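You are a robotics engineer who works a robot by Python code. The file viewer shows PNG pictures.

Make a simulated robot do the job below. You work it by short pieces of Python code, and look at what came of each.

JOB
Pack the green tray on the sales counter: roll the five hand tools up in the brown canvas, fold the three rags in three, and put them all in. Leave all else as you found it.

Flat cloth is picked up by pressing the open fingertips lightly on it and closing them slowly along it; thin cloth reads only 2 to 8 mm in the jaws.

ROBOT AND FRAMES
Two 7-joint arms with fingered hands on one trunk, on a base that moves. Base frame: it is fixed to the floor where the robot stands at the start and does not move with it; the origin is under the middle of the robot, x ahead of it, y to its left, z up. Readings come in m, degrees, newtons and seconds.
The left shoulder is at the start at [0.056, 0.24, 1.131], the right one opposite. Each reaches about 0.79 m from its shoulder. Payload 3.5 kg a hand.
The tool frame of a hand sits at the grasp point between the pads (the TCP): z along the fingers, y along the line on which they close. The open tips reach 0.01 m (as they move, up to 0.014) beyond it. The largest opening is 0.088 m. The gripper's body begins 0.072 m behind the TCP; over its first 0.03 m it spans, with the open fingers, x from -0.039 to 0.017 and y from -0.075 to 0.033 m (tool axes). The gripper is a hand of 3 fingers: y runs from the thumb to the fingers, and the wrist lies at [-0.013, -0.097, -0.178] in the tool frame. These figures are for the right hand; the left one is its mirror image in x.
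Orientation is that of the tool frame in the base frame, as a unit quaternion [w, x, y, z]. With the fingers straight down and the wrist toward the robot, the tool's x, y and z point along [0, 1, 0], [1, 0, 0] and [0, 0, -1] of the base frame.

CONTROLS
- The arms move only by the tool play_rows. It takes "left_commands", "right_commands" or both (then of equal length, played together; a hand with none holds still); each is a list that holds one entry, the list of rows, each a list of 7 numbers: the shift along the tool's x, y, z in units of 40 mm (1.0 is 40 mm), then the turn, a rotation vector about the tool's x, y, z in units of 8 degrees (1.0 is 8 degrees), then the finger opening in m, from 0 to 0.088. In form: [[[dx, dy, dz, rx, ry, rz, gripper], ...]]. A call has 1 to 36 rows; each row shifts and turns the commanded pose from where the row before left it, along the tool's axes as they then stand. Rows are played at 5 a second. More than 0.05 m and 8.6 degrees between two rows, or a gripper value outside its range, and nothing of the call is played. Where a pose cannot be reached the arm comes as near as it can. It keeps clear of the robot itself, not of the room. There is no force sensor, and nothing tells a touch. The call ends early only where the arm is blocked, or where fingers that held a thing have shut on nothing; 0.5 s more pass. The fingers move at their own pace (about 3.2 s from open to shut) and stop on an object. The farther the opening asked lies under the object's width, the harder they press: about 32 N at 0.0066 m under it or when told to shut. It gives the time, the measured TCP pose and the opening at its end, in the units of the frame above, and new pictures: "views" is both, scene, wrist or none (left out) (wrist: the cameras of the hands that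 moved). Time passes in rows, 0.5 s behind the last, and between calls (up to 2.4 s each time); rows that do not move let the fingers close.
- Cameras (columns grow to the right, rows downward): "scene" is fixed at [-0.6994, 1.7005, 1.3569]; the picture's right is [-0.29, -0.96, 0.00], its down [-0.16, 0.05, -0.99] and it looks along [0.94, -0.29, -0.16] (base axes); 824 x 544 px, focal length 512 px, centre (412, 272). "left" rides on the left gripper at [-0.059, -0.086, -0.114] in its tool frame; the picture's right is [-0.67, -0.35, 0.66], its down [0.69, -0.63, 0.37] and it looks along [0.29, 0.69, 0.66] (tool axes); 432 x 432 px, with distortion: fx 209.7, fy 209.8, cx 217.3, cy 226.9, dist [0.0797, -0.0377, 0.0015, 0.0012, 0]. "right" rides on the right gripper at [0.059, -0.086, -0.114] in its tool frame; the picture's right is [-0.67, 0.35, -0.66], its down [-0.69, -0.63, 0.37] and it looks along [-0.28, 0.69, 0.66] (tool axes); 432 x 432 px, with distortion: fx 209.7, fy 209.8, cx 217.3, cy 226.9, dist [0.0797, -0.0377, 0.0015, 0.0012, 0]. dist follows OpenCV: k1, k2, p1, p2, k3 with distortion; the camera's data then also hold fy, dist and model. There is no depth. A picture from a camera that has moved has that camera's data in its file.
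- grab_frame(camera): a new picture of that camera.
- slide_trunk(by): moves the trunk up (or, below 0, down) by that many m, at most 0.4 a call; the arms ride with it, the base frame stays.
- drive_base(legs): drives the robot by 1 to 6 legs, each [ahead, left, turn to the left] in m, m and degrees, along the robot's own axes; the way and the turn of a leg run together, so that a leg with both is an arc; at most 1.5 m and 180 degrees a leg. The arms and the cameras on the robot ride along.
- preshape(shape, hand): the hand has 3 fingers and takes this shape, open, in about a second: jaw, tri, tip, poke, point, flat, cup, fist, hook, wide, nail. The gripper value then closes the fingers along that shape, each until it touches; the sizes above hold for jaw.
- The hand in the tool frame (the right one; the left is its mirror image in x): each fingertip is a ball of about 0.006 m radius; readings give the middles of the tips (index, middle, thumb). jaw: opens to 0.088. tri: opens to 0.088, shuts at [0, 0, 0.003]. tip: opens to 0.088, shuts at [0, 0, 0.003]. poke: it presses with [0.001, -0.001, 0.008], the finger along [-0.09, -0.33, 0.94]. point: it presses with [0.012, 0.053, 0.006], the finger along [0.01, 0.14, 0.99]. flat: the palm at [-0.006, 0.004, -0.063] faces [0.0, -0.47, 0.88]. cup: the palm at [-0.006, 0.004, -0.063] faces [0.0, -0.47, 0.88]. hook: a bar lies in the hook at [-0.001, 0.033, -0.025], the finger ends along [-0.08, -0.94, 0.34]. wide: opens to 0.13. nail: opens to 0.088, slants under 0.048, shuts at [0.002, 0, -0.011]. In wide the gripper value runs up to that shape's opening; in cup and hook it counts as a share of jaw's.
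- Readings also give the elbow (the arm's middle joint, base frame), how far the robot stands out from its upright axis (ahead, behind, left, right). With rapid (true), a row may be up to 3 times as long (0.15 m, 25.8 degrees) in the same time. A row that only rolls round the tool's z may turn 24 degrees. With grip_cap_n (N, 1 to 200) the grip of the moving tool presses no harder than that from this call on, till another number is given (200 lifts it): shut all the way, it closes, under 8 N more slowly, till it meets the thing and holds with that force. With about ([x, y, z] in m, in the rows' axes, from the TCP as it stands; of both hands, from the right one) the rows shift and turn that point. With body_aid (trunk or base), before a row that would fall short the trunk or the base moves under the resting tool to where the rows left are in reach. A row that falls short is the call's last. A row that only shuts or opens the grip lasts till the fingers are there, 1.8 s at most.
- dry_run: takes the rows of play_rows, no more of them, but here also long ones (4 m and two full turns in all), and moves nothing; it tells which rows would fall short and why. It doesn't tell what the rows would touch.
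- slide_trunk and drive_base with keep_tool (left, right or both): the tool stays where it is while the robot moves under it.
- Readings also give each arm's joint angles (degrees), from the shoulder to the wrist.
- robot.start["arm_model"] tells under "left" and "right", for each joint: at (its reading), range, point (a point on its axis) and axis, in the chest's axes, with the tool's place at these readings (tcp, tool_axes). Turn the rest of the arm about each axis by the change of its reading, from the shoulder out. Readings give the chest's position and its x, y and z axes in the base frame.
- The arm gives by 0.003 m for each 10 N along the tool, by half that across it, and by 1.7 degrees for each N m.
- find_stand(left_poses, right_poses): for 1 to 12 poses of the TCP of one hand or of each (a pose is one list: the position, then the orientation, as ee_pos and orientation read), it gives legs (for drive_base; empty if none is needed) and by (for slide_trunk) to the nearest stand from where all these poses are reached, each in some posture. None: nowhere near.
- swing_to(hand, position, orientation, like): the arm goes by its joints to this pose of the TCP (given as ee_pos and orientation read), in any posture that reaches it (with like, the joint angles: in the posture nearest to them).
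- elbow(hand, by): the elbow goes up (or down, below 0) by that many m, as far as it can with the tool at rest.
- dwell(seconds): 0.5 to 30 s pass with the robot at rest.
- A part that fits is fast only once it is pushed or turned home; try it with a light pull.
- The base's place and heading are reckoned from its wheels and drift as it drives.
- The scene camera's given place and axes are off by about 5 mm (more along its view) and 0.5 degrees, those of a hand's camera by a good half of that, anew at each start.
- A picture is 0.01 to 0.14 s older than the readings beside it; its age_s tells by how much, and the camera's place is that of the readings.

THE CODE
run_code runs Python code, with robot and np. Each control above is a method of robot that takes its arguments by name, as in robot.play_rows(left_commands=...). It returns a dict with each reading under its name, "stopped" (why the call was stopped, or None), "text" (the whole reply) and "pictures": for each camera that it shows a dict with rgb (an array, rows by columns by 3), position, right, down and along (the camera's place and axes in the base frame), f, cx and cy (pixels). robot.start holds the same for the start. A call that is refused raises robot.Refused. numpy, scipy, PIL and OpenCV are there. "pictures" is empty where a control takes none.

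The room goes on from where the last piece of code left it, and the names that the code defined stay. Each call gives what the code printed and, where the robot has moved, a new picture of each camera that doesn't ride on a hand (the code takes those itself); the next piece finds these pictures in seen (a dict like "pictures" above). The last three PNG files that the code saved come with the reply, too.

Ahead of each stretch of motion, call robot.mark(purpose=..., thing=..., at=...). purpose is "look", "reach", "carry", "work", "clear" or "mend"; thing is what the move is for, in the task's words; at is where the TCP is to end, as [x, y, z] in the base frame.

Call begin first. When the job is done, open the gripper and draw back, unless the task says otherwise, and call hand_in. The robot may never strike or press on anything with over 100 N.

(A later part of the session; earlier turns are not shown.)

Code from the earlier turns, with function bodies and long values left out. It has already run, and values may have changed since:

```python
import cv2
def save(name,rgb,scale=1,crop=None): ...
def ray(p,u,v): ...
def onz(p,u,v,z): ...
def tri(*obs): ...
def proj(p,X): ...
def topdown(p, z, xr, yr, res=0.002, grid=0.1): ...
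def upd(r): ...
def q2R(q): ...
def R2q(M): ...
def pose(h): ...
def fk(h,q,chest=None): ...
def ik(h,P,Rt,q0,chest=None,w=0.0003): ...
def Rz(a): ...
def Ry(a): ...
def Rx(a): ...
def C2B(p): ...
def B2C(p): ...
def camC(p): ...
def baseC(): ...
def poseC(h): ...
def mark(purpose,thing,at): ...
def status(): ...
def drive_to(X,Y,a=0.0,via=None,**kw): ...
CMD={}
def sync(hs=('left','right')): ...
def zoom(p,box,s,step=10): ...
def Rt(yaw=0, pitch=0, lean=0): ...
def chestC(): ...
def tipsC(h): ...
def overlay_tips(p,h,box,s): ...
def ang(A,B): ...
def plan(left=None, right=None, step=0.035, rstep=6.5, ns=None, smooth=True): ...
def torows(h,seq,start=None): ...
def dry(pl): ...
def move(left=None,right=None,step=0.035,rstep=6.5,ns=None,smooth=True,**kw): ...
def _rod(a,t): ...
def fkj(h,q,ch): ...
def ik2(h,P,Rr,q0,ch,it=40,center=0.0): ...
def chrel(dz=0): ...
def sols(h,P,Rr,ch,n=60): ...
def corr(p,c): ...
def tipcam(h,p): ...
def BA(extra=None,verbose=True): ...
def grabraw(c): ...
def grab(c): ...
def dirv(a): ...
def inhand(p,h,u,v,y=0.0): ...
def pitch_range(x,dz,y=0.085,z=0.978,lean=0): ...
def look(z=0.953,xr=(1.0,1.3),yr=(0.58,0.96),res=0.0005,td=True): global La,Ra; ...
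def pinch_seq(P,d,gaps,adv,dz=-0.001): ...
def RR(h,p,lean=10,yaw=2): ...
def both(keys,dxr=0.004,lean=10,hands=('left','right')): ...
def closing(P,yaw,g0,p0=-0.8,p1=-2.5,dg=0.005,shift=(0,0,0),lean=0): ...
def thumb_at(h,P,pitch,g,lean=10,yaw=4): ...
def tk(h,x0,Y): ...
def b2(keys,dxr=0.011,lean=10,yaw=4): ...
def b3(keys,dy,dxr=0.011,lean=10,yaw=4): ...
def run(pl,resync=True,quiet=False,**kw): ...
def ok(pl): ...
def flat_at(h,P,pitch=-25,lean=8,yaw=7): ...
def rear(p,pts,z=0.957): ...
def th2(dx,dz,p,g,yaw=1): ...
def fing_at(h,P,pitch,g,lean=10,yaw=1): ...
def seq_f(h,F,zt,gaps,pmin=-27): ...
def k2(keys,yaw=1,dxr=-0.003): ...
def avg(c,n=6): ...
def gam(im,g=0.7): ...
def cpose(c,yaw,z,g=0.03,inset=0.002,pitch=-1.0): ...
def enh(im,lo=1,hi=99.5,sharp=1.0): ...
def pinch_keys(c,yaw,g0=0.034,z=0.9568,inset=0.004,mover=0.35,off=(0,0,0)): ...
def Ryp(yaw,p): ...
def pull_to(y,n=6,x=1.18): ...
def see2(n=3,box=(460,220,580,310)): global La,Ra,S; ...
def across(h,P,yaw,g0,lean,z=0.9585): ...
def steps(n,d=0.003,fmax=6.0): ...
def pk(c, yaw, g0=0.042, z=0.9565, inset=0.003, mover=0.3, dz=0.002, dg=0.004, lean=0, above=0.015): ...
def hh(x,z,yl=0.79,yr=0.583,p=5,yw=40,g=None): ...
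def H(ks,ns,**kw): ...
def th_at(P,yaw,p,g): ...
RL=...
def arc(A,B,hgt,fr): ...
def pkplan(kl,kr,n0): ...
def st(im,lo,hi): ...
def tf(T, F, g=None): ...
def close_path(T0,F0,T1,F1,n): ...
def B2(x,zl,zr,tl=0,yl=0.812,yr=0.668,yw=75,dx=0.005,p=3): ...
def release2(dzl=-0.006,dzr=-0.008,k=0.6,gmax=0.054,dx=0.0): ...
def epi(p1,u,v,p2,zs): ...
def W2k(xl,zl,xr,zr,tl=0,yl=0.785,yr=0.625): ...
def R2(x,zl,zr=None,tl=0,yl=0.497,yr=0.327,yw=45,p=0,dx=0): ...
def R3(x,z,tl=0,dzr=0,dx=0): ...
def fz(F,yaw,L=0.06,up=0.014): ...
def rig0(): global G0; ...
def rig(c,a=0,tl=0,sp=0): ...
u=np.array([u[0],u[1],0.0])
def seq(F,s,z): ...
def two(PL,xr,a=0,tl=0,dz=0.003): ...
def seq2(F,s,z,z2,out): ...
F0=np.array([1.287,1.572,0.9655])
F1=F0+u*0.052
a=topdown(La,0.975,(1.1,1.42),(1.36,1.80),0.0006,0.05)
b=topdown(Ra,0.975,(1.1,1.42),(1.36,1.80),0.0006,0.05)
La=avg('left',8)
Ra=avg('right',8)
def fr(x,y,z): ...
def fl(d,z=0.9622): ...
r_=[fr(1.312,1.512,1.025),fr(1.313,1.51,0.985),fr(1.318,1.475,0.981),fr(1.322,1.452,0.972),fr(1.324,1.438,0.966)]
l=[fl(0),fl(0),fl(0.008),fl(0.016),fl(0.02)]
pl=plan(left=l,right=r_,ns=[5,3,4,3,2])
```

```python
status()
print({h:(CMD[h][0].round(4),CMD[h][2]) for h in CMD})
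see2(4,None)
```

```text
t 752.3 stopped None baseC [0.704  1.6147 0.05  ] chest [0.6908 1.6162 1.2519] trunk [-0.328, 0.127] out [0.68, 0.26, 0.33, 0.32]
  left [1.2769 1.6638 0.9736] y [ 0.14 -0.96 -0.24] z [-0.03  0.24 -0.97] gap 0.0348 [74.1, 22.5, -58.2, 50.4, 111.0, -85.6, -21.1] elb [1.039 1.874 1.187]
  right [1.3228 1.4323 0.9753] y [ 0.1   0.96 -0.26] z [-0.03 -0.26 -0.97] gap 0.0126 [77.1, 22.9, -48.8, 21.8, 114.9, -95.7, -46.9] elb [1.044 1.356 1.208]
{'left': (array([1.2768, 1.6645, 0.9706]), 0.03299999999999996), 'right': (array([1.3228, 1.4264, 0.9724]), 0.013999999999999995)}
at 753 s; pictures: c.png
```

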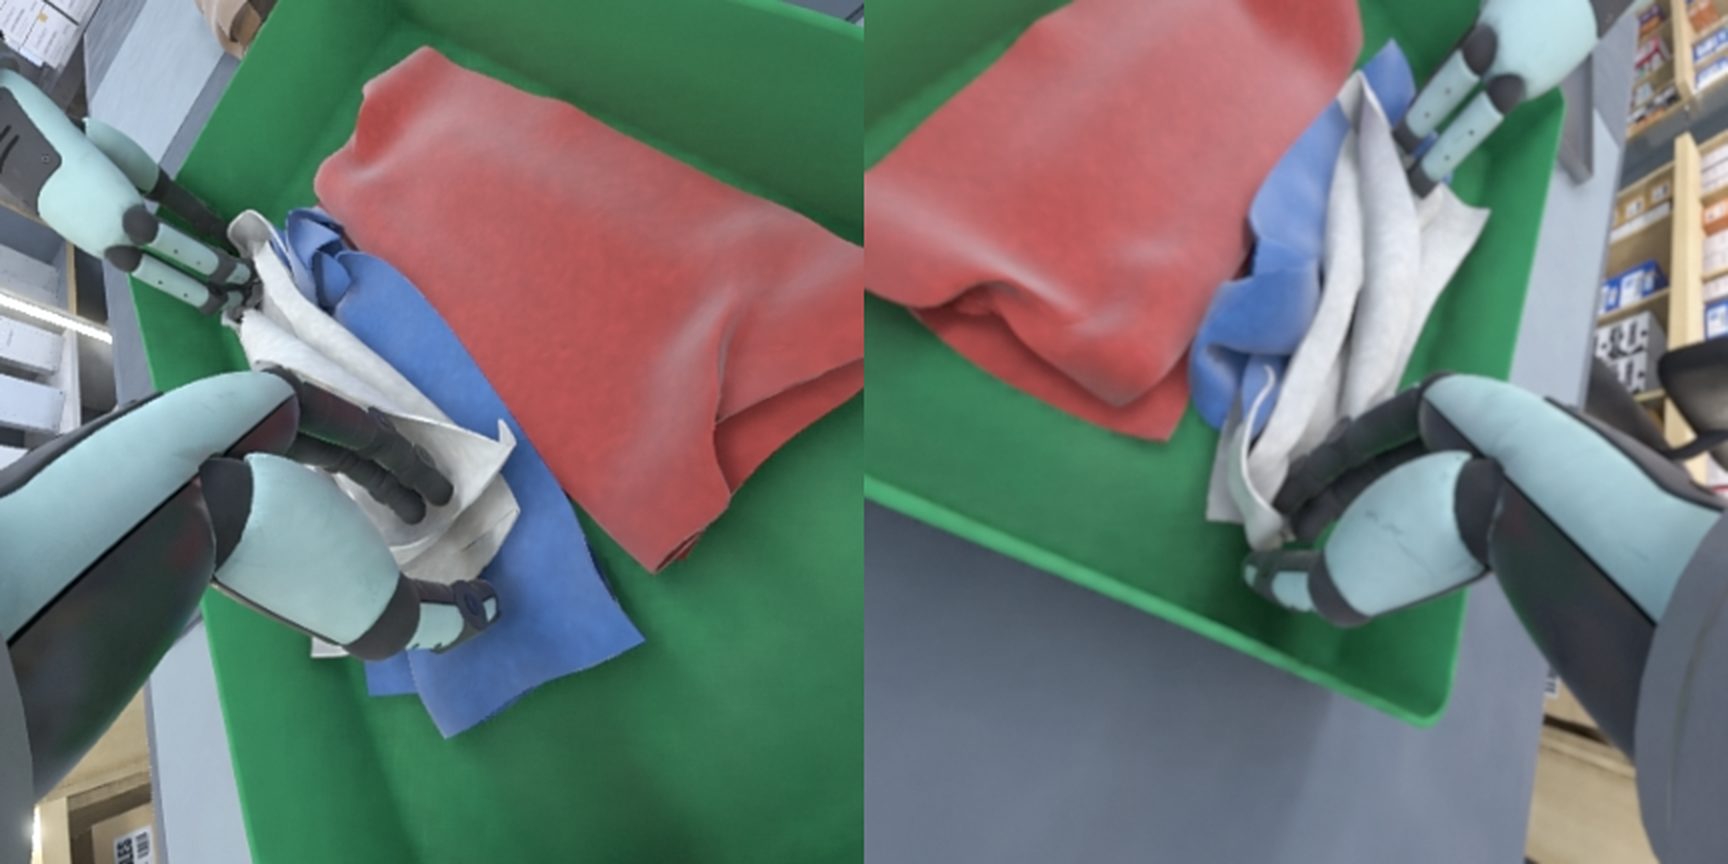

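```python
mark('clear','white rag: let go',[1.27,1.44,1.11])
PL=CMD['left'][0].copy();PR=CMD['right'][0].copy()
l=[(PL+[0,-0.001,0.004],None,None),(PL+[0,0,0.04],None,None),([1.26,1.72,1.11],RL(-70,0,15),0.05)]
r_=[(PR+[0,0.008,0.005],None,None),(PR+[-0.004,0.016,0.045],None,None),([1.27,1.44,1.11],RL(76,0,15),0.05)]
pl=plan(left=l,right=r_,ns=[2,3,3])
if ok(pl): run(pl)
see2(6,None)
a=topdown(La,0.975,(1.1,1.42),(1.36,1.80),0.0006,0.05);b=topdown(Ra,0.975,(1.1,1.42),(1.36,1.80),0.0006,0.05)
save('b.png',np.hstack([np.array(a),np.array(b)]))
```

```text
left [1.2582 1.7212 1.1103] err mm [-1.8  1.2  0.3] deg 0.2 gap 0.0489 q [ 82.  41. -57.  72. 121. -97.   6.] elb [1.03 1.95 1.26]
right [1.2686 1.4418 1.1098] err mm [-1.4  1.8 -0.2] deg 0.3 gap 0.0504 q [  78.   45.  -53.   68.  127. -104.   -7.] elb [1.02 1.25 1.25]
at 756 s; pictures: scene, c.png, b.png
```

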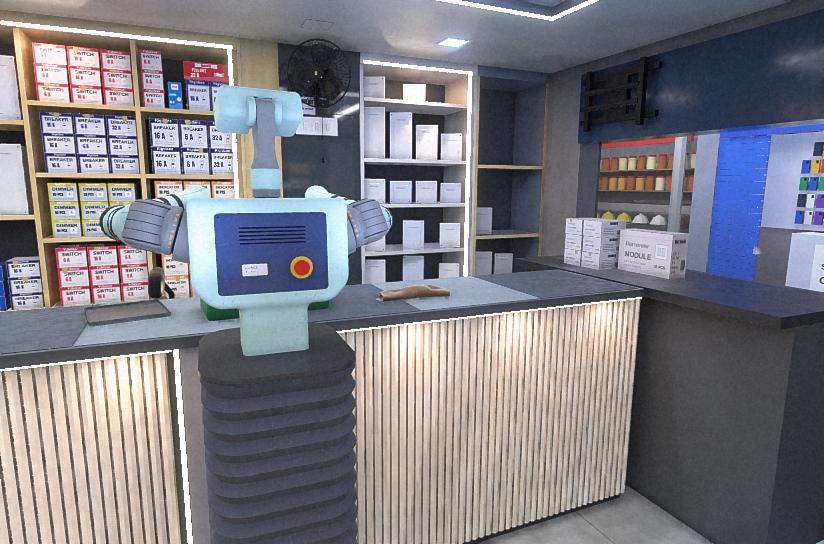

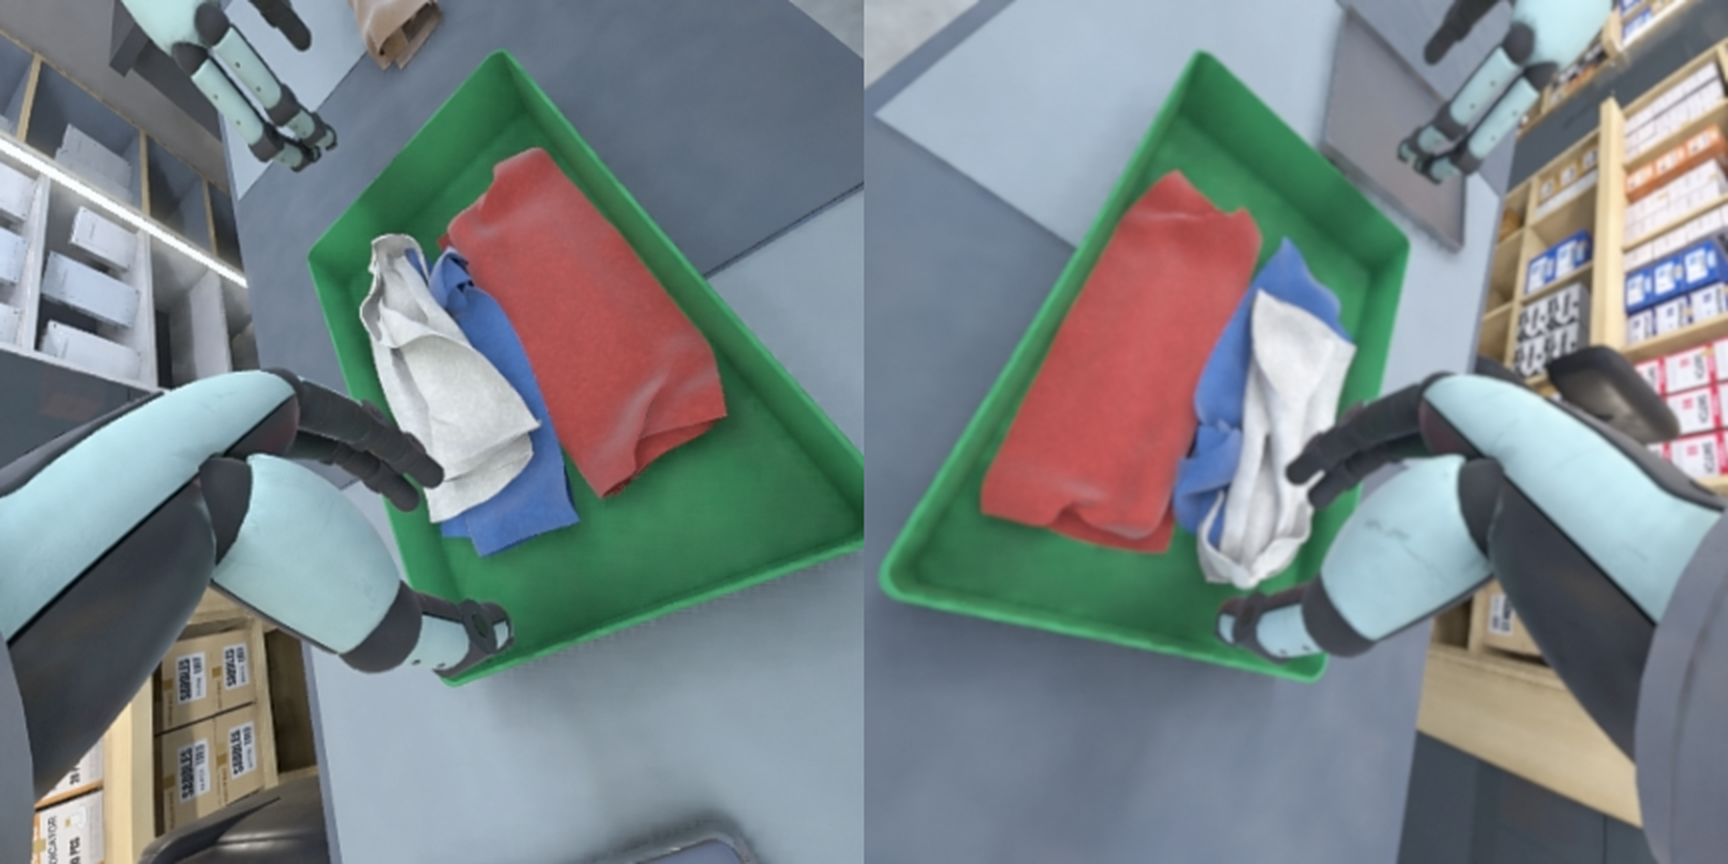

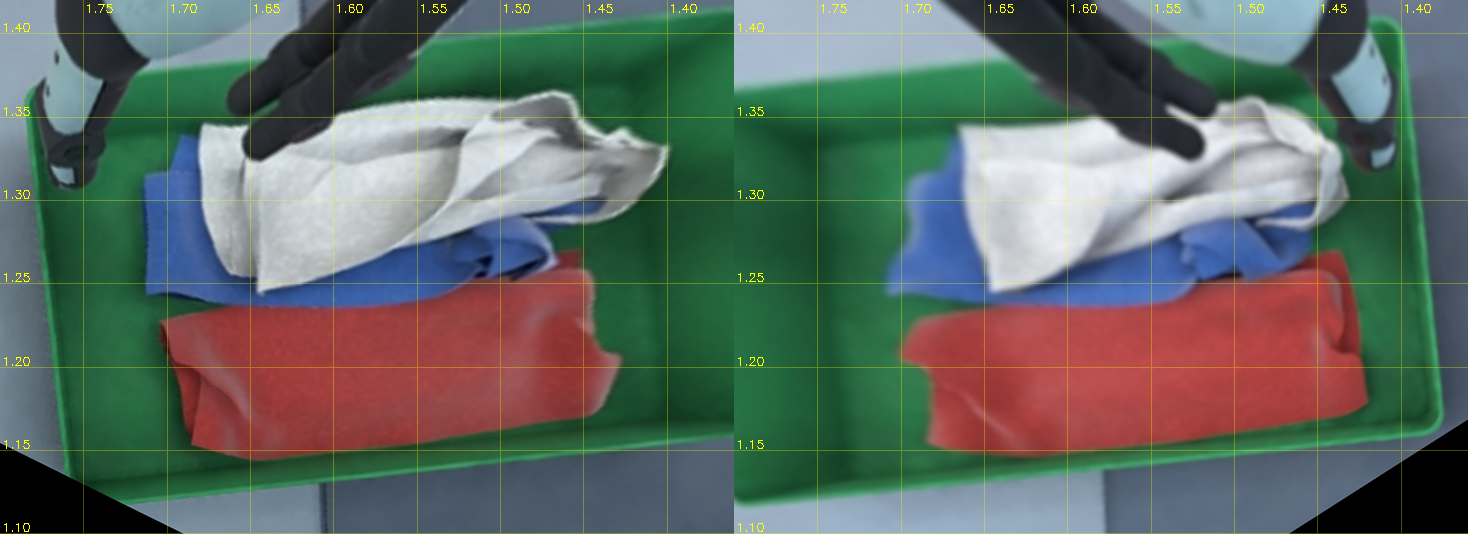

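```python
La=avg('left',10);Ra=avg('right',10)
save('a.png',np.hstack([st(zoom(La,(170,108,260,218),10),40,235),st(zoom(Ra,(150,190,240,300),10),40,250)]))
```

```text
at 756 s; pictures: a.png
```

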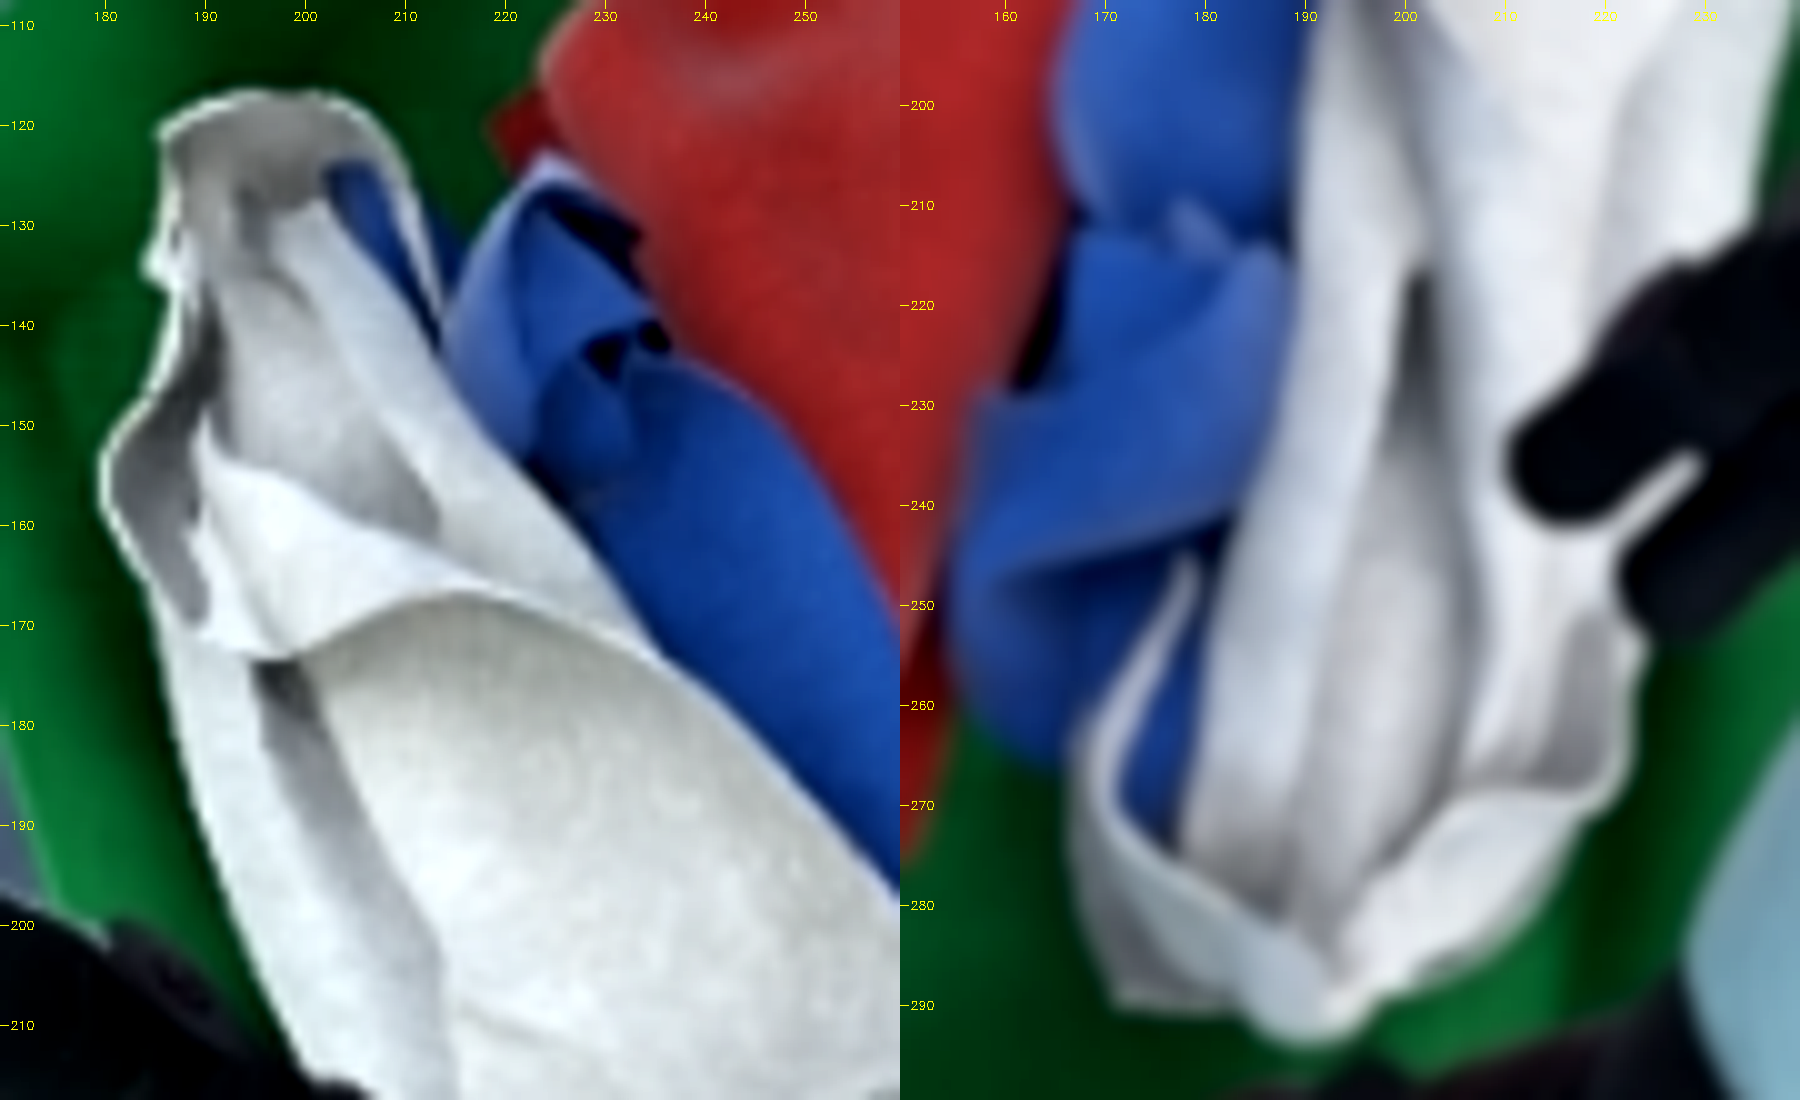

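```python
pts=[(215,167),(198,173),(189,171),(180,155),(187,143),(184,134),(186,120),(198,117),(190,150)]
im=st(zoom(Ra,(150,190,240,300),10),40,250).copy()
for i,(u_,v_) in enumerate(pts):
    row=[]
    for z in (0.97,0.98,0.99,1.0,1.01):
        P=onz(La,u_,v_,z);q=proj(Ra,P)[0];row.append((z,P[:2].round(3).tolist()))
        c=(int((q[0]-150+.5)*10),int((q[1]-190+.5)*10));cv2.circle(im,c,3,(255,255,0) if z!=0.99 else (255,0,255),-1);cv2.putText(im,f'{i}',(c[0]+4,c[1]),0,0.45,(255,120,0),1)
    print(i,(u_,v_),row)
save('a.png',im)
```

```text
0 (215, 167) [(0.97, [1.303, 1.528]), (0.98, [1.299, 1.536]), (0.99, [1.294, 1.544]), (1.0, [1.29, 1.552]), (1.01, [1.286, 1.561])]
1 (198, 173) [(0.97, [1.338, 1.518]), (0.98, [1.332, 1.527]), (0.99, [1.327, 1.535]), (1.0, [1.321, 1.544]), (1.01, [1.315, 1.552])]
2 (189, 171) [(0.97, [1.355, 1.502]), (0.98, [1.349, 1.512]), (0.99, [1.343, 1.521]), (1.0, [1.336, 1.53]), (1.01, [1.33, 1.539])]
3 (180, 155) [(0.97, [1.366, 1.457]), (0.98, [1.36, 1.468]), (0.99, [1.353, 1.479]), (1.0, [1.346, 1.49]), (1.01, [1.339, 1.501])]
4 (187, 143) [(0.97, [1.344, 1.444]), (0.98, [1.339, 1.455]), (0.99, [1.333, 1.466]), (1.0, [1.327, 1.478]), (1.01, [1.321, 1.489])]
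5 (184, 134) [(0.97, [1.346, 1.42]), (0.98, [1.34, 1.432]), (0.99, [1.334, 1.444]), (1.0, [1.328, 1.456]), (1.01, [1.322, 1.469])]
6 (186, 120) [(0.97, [1.333, 1.393]), (0.98, [1.328, 1.407]), (0.99, [1.322, 1.42]), (1.0, [1.317, 1.433]), (1.01, [1.311, 1.446])]
7 (198, 117) [(0.97, [1.307, 1.409]), (0.98, [1.302, 1.421]), (0.99, [1.298, 1.434]), (1.0, [1.293, 1.447]), (1.01, [1.289, 1.459])]
8 (190, 150) [(0.97, [1.342, 1.463]), (0.98, [1.336, 1.473]), (0.99, [1.33, 1.484]), (1.0, [1.324, 1.495]), (1.01, [1.319, 1.505])]
at 756 s; pictures: a.png
```

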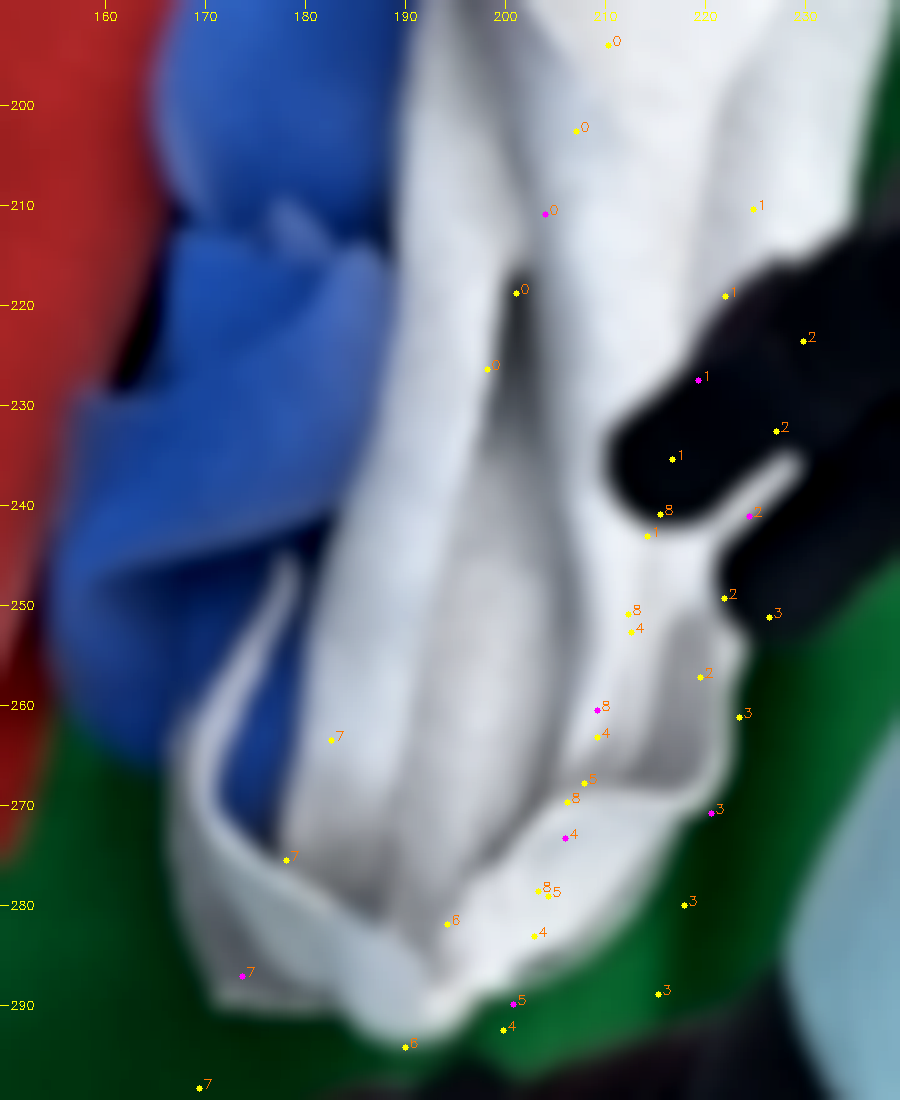

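```python
mark('reach','white rag: turned-back top hem',[1.337,1.521,0.979])
T0=np.array([1.3265,1.500,0.9775]);F0=np.array([1.3475,1.539,0.9755])
C0=(T0+F0)/2;d0=(F0-T0)/np.linalg.norm(F0-T0)
up=np.array([0,0,1.0])
kr=[tf(T0+up*0.05,F0+up*0.05)]+close_path(T0,F0,C0-d0*0.0125,C0+d0*0.0125,4)+[(None,None,0.0)]
kr+=[(kr[-2][0]+[-0.012,-0.003,0.014],None,None)]
pl=plan(left=[([1.26,1.715,1.085],RL(-72,0,8),0.05)],right=kr,ns=[5,3,1,1,1,1,2,3],smooth=False)
if ok(pl): run(pl,grip_cap_n=12)
see2(6,None)
save('a.png',np.hstack([st(zoom(La,(130,100,290,280),5),30,235),st(zoom(Ra,(120,170,280,350),5),30,250)]))
```

```text
left [1.2585 1.7162 1.0857] err mm [-1.5  1.2  0.7] deg 0.1 gap 0.0489 q [ 75.  42. -53.  75. 118. -90.  -1.] elb [1.03 1.97 1.23]
right [1.3245 1.5182 0.9927] err mm [-0.5  1.7 -0.3] deg 0.3 gap 0.0072 q [ 68.  30. -49.  54. 105. -73. -16.] elb [1.03 1.31 1.17]
at 761 s; pictures: scene, c.png, a.png
```

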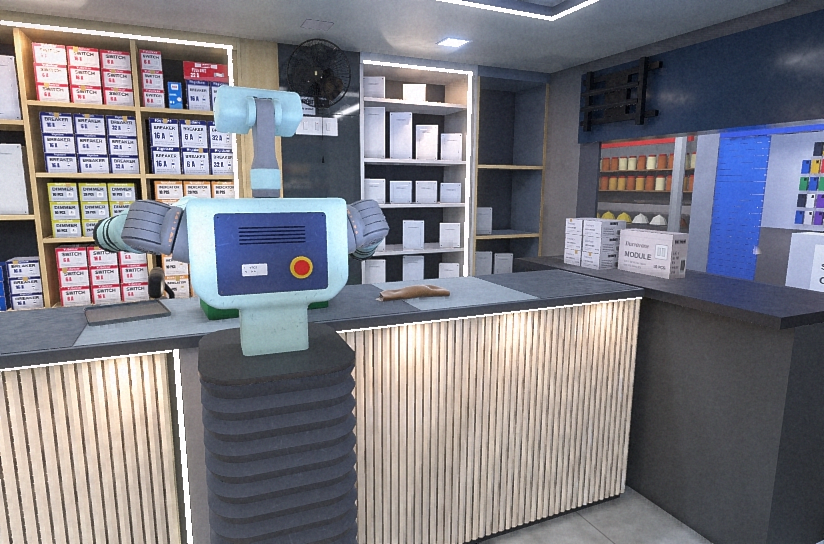

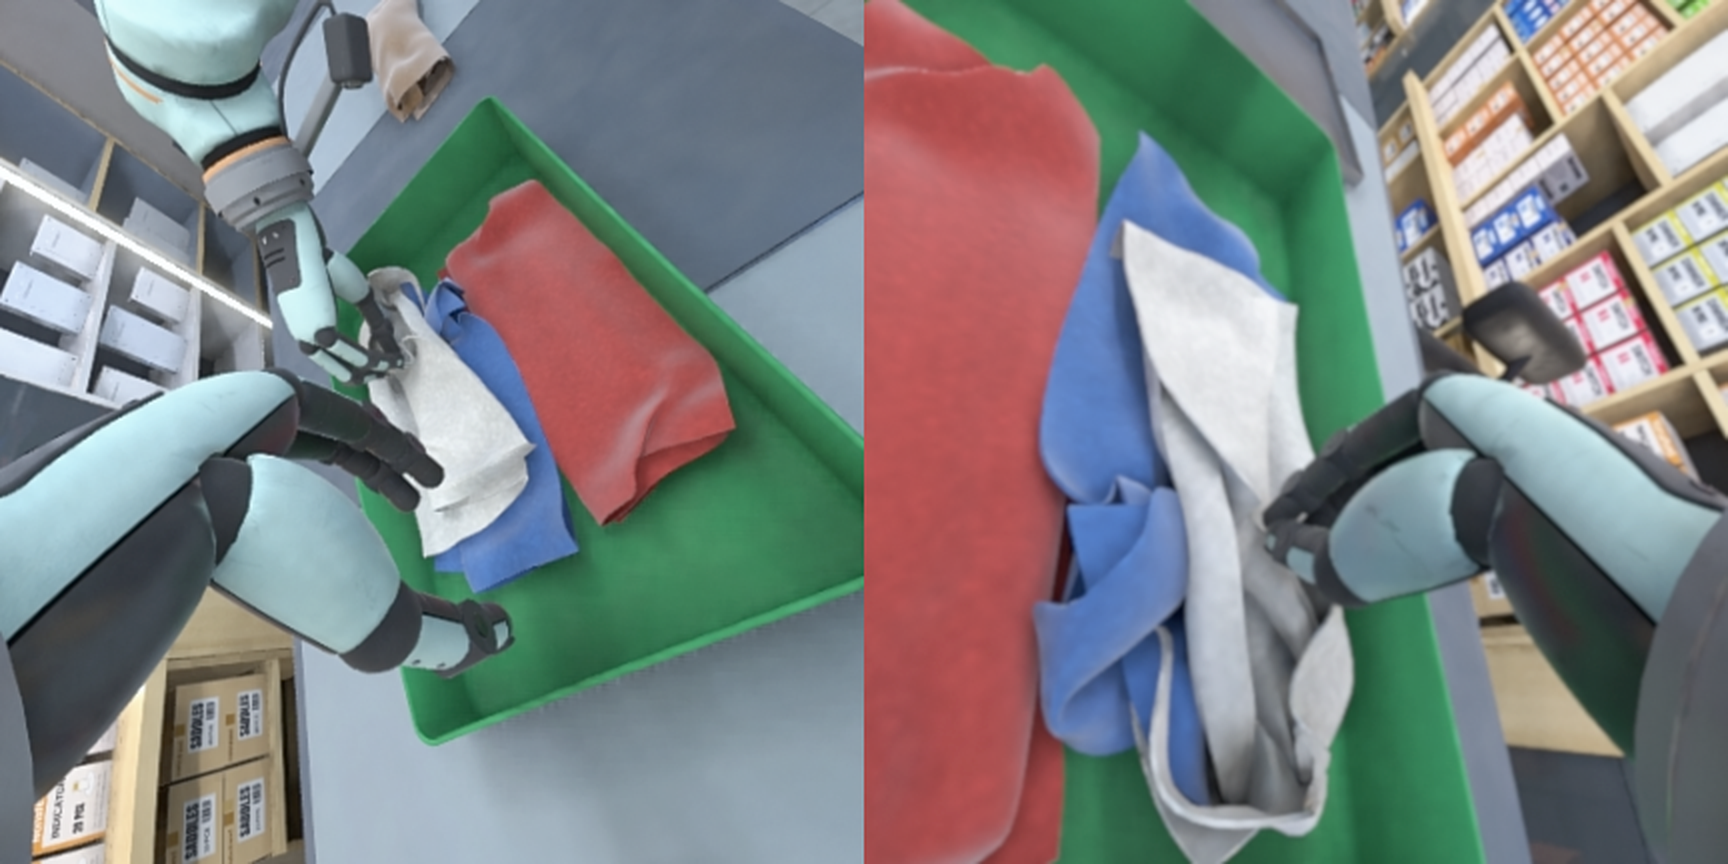

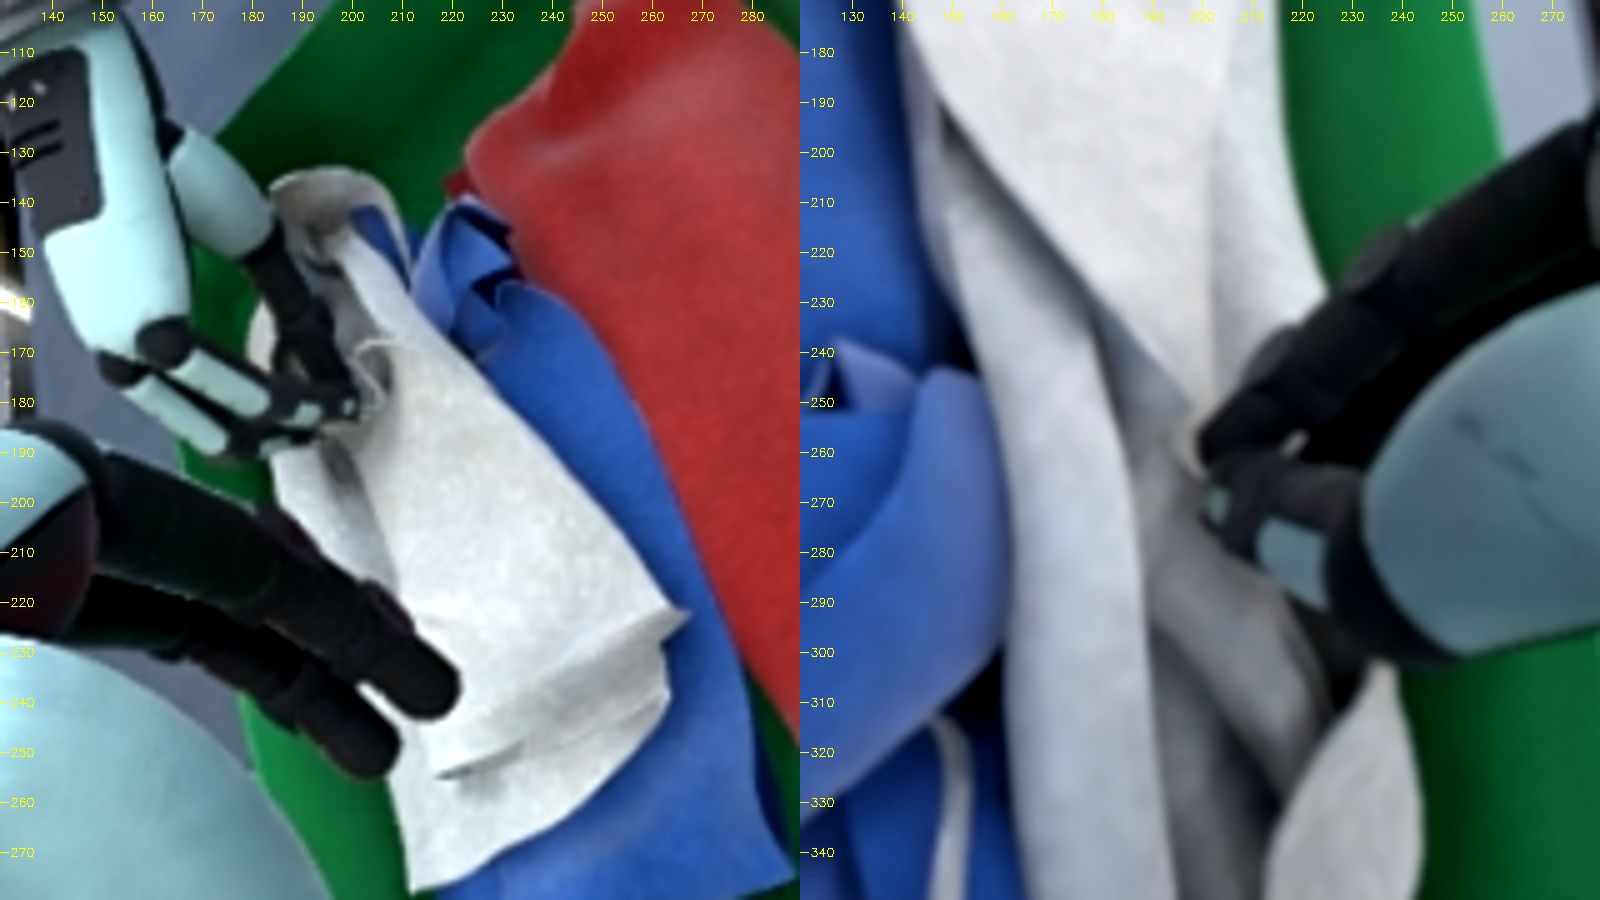

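```python
mark('work','white rag: lay the top third back over',[1.272,1.50,0.987])
pl=plan(right=[([1.305,1.51,1.003],Ryp(48,0),None),([1.276,1.502,0.996],Ryp(25,-3),None),([1.268,1.50,0.987],Ryp(18,-5),None)],ns=[3,4,2])
if ok(pl): run(pl)
see2(6,None)
save('a.png',np.hstack([st(zoom(La,(130,100,290,280),5),30,235),st(zoom(Ra,(120,170,280,350),5),30,250)]))
```

```text
STOPPED stopped in row 2 (right hand): the held thing left the tool; the commanded pose is now the measured one []
right [1.3156 1.5147 0.9987] err mm [0. 0. 0.] deg 0.0 gap 0.0 q [ 68.  35. -53.  63. 102. -68.  -6.] elb [1.02 1.28 1.18]
at 763 s; pictures: scene, c.png, a.png
```

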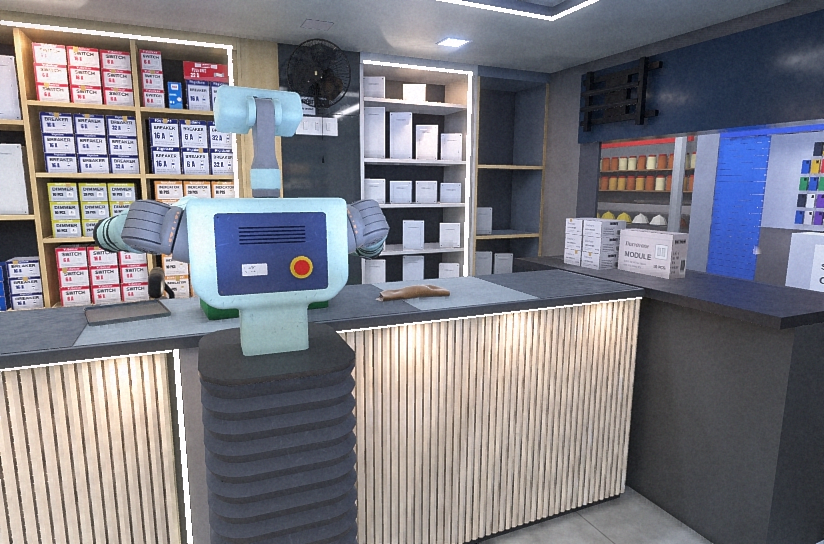

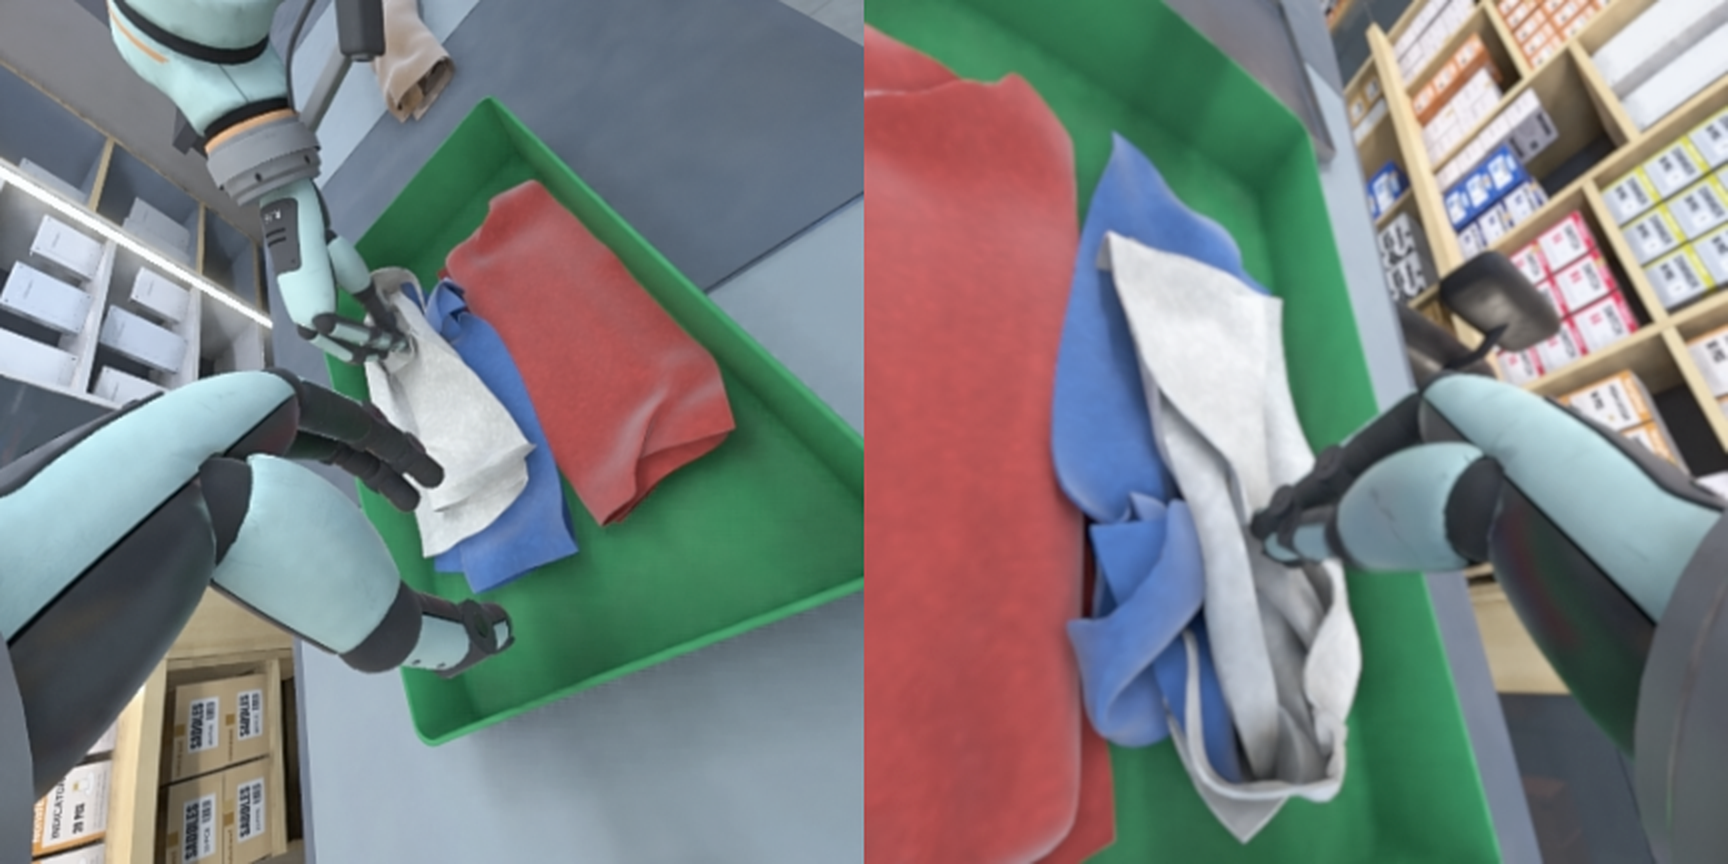

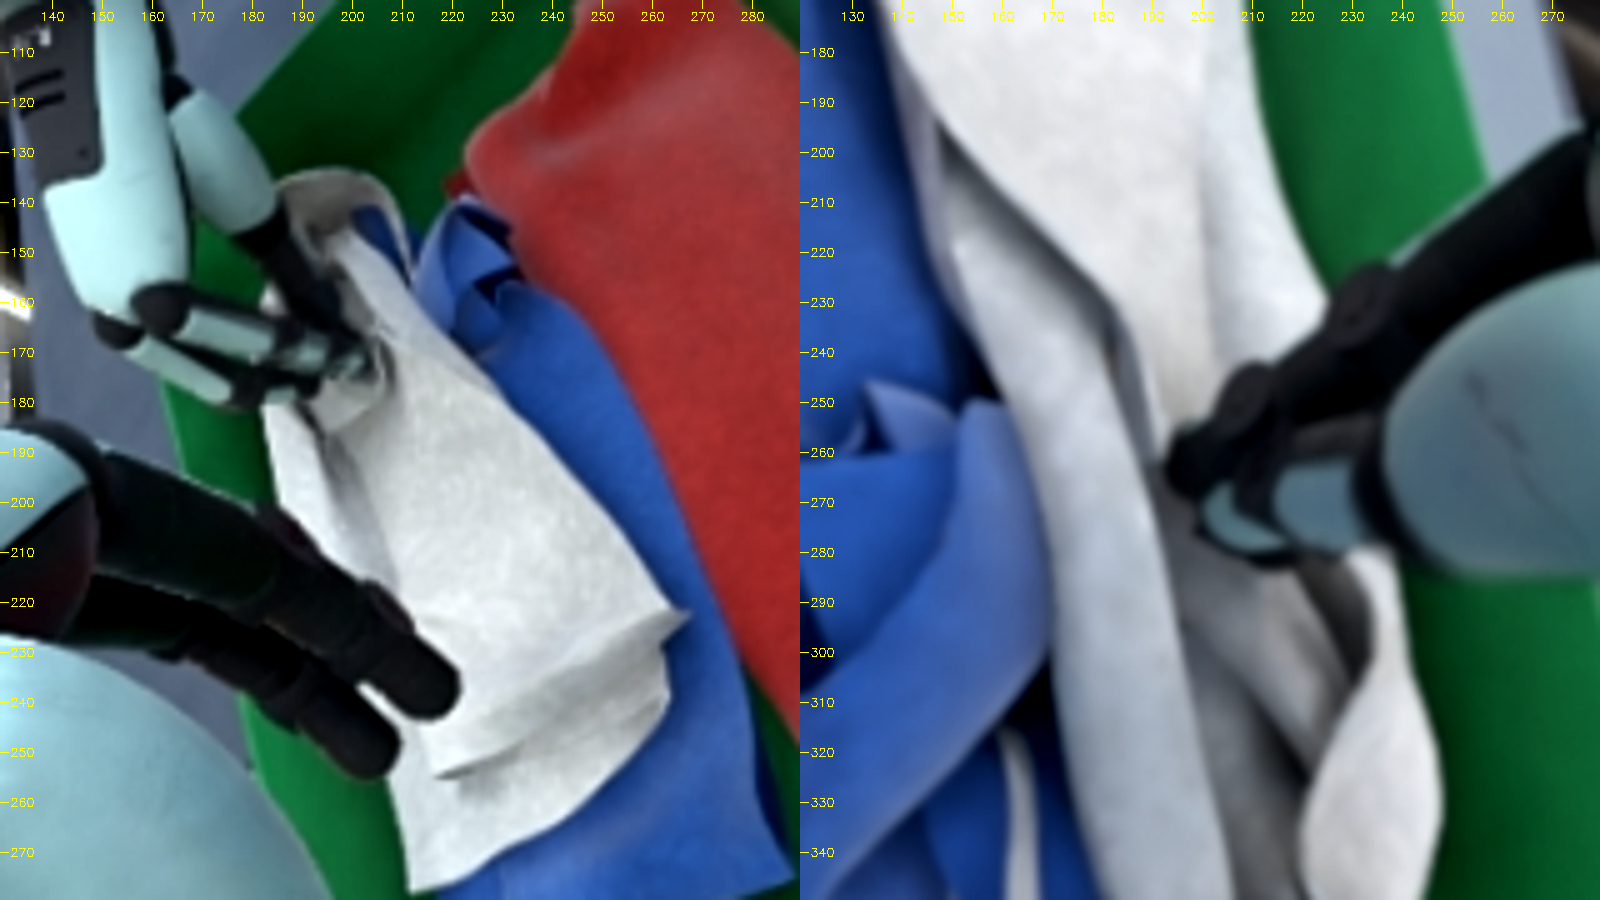

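```python
mark('mend','white rag: turned-back top hem',[1.335,1.485,1.02])
pl=plan(right=[([1.318,1.50,1.02],Ryp(35,-8),0.04),([1.33,1.485,1.025],Ryp(20,-15),0.04)],ns=[4,3])
if ok(pl): run(pl)
see2(8,None)
save('a.png',np.hstack([st(zoom(La,(150,110,250,230),8),30,235),st(zoom(Ra,(130,190,250,310),8),30,250)]))
print(tipsC('right'))
```

```text
right [1.33   1.4849 1.025 ] err mm [ 0.  -0.1  0. ] deg 0.3 gap 0.0396 q [ 59.  44. -52.  87.  56. -58.  53.] elb [0.99 1.23 1.16]
[[1.3528 1.4988 1.0278]
 [1.3578 1.4854 1.0283]
 [1.3058 1.4756 1.0167]]
at 765 s; pictures: scene, c.png, a.png
```

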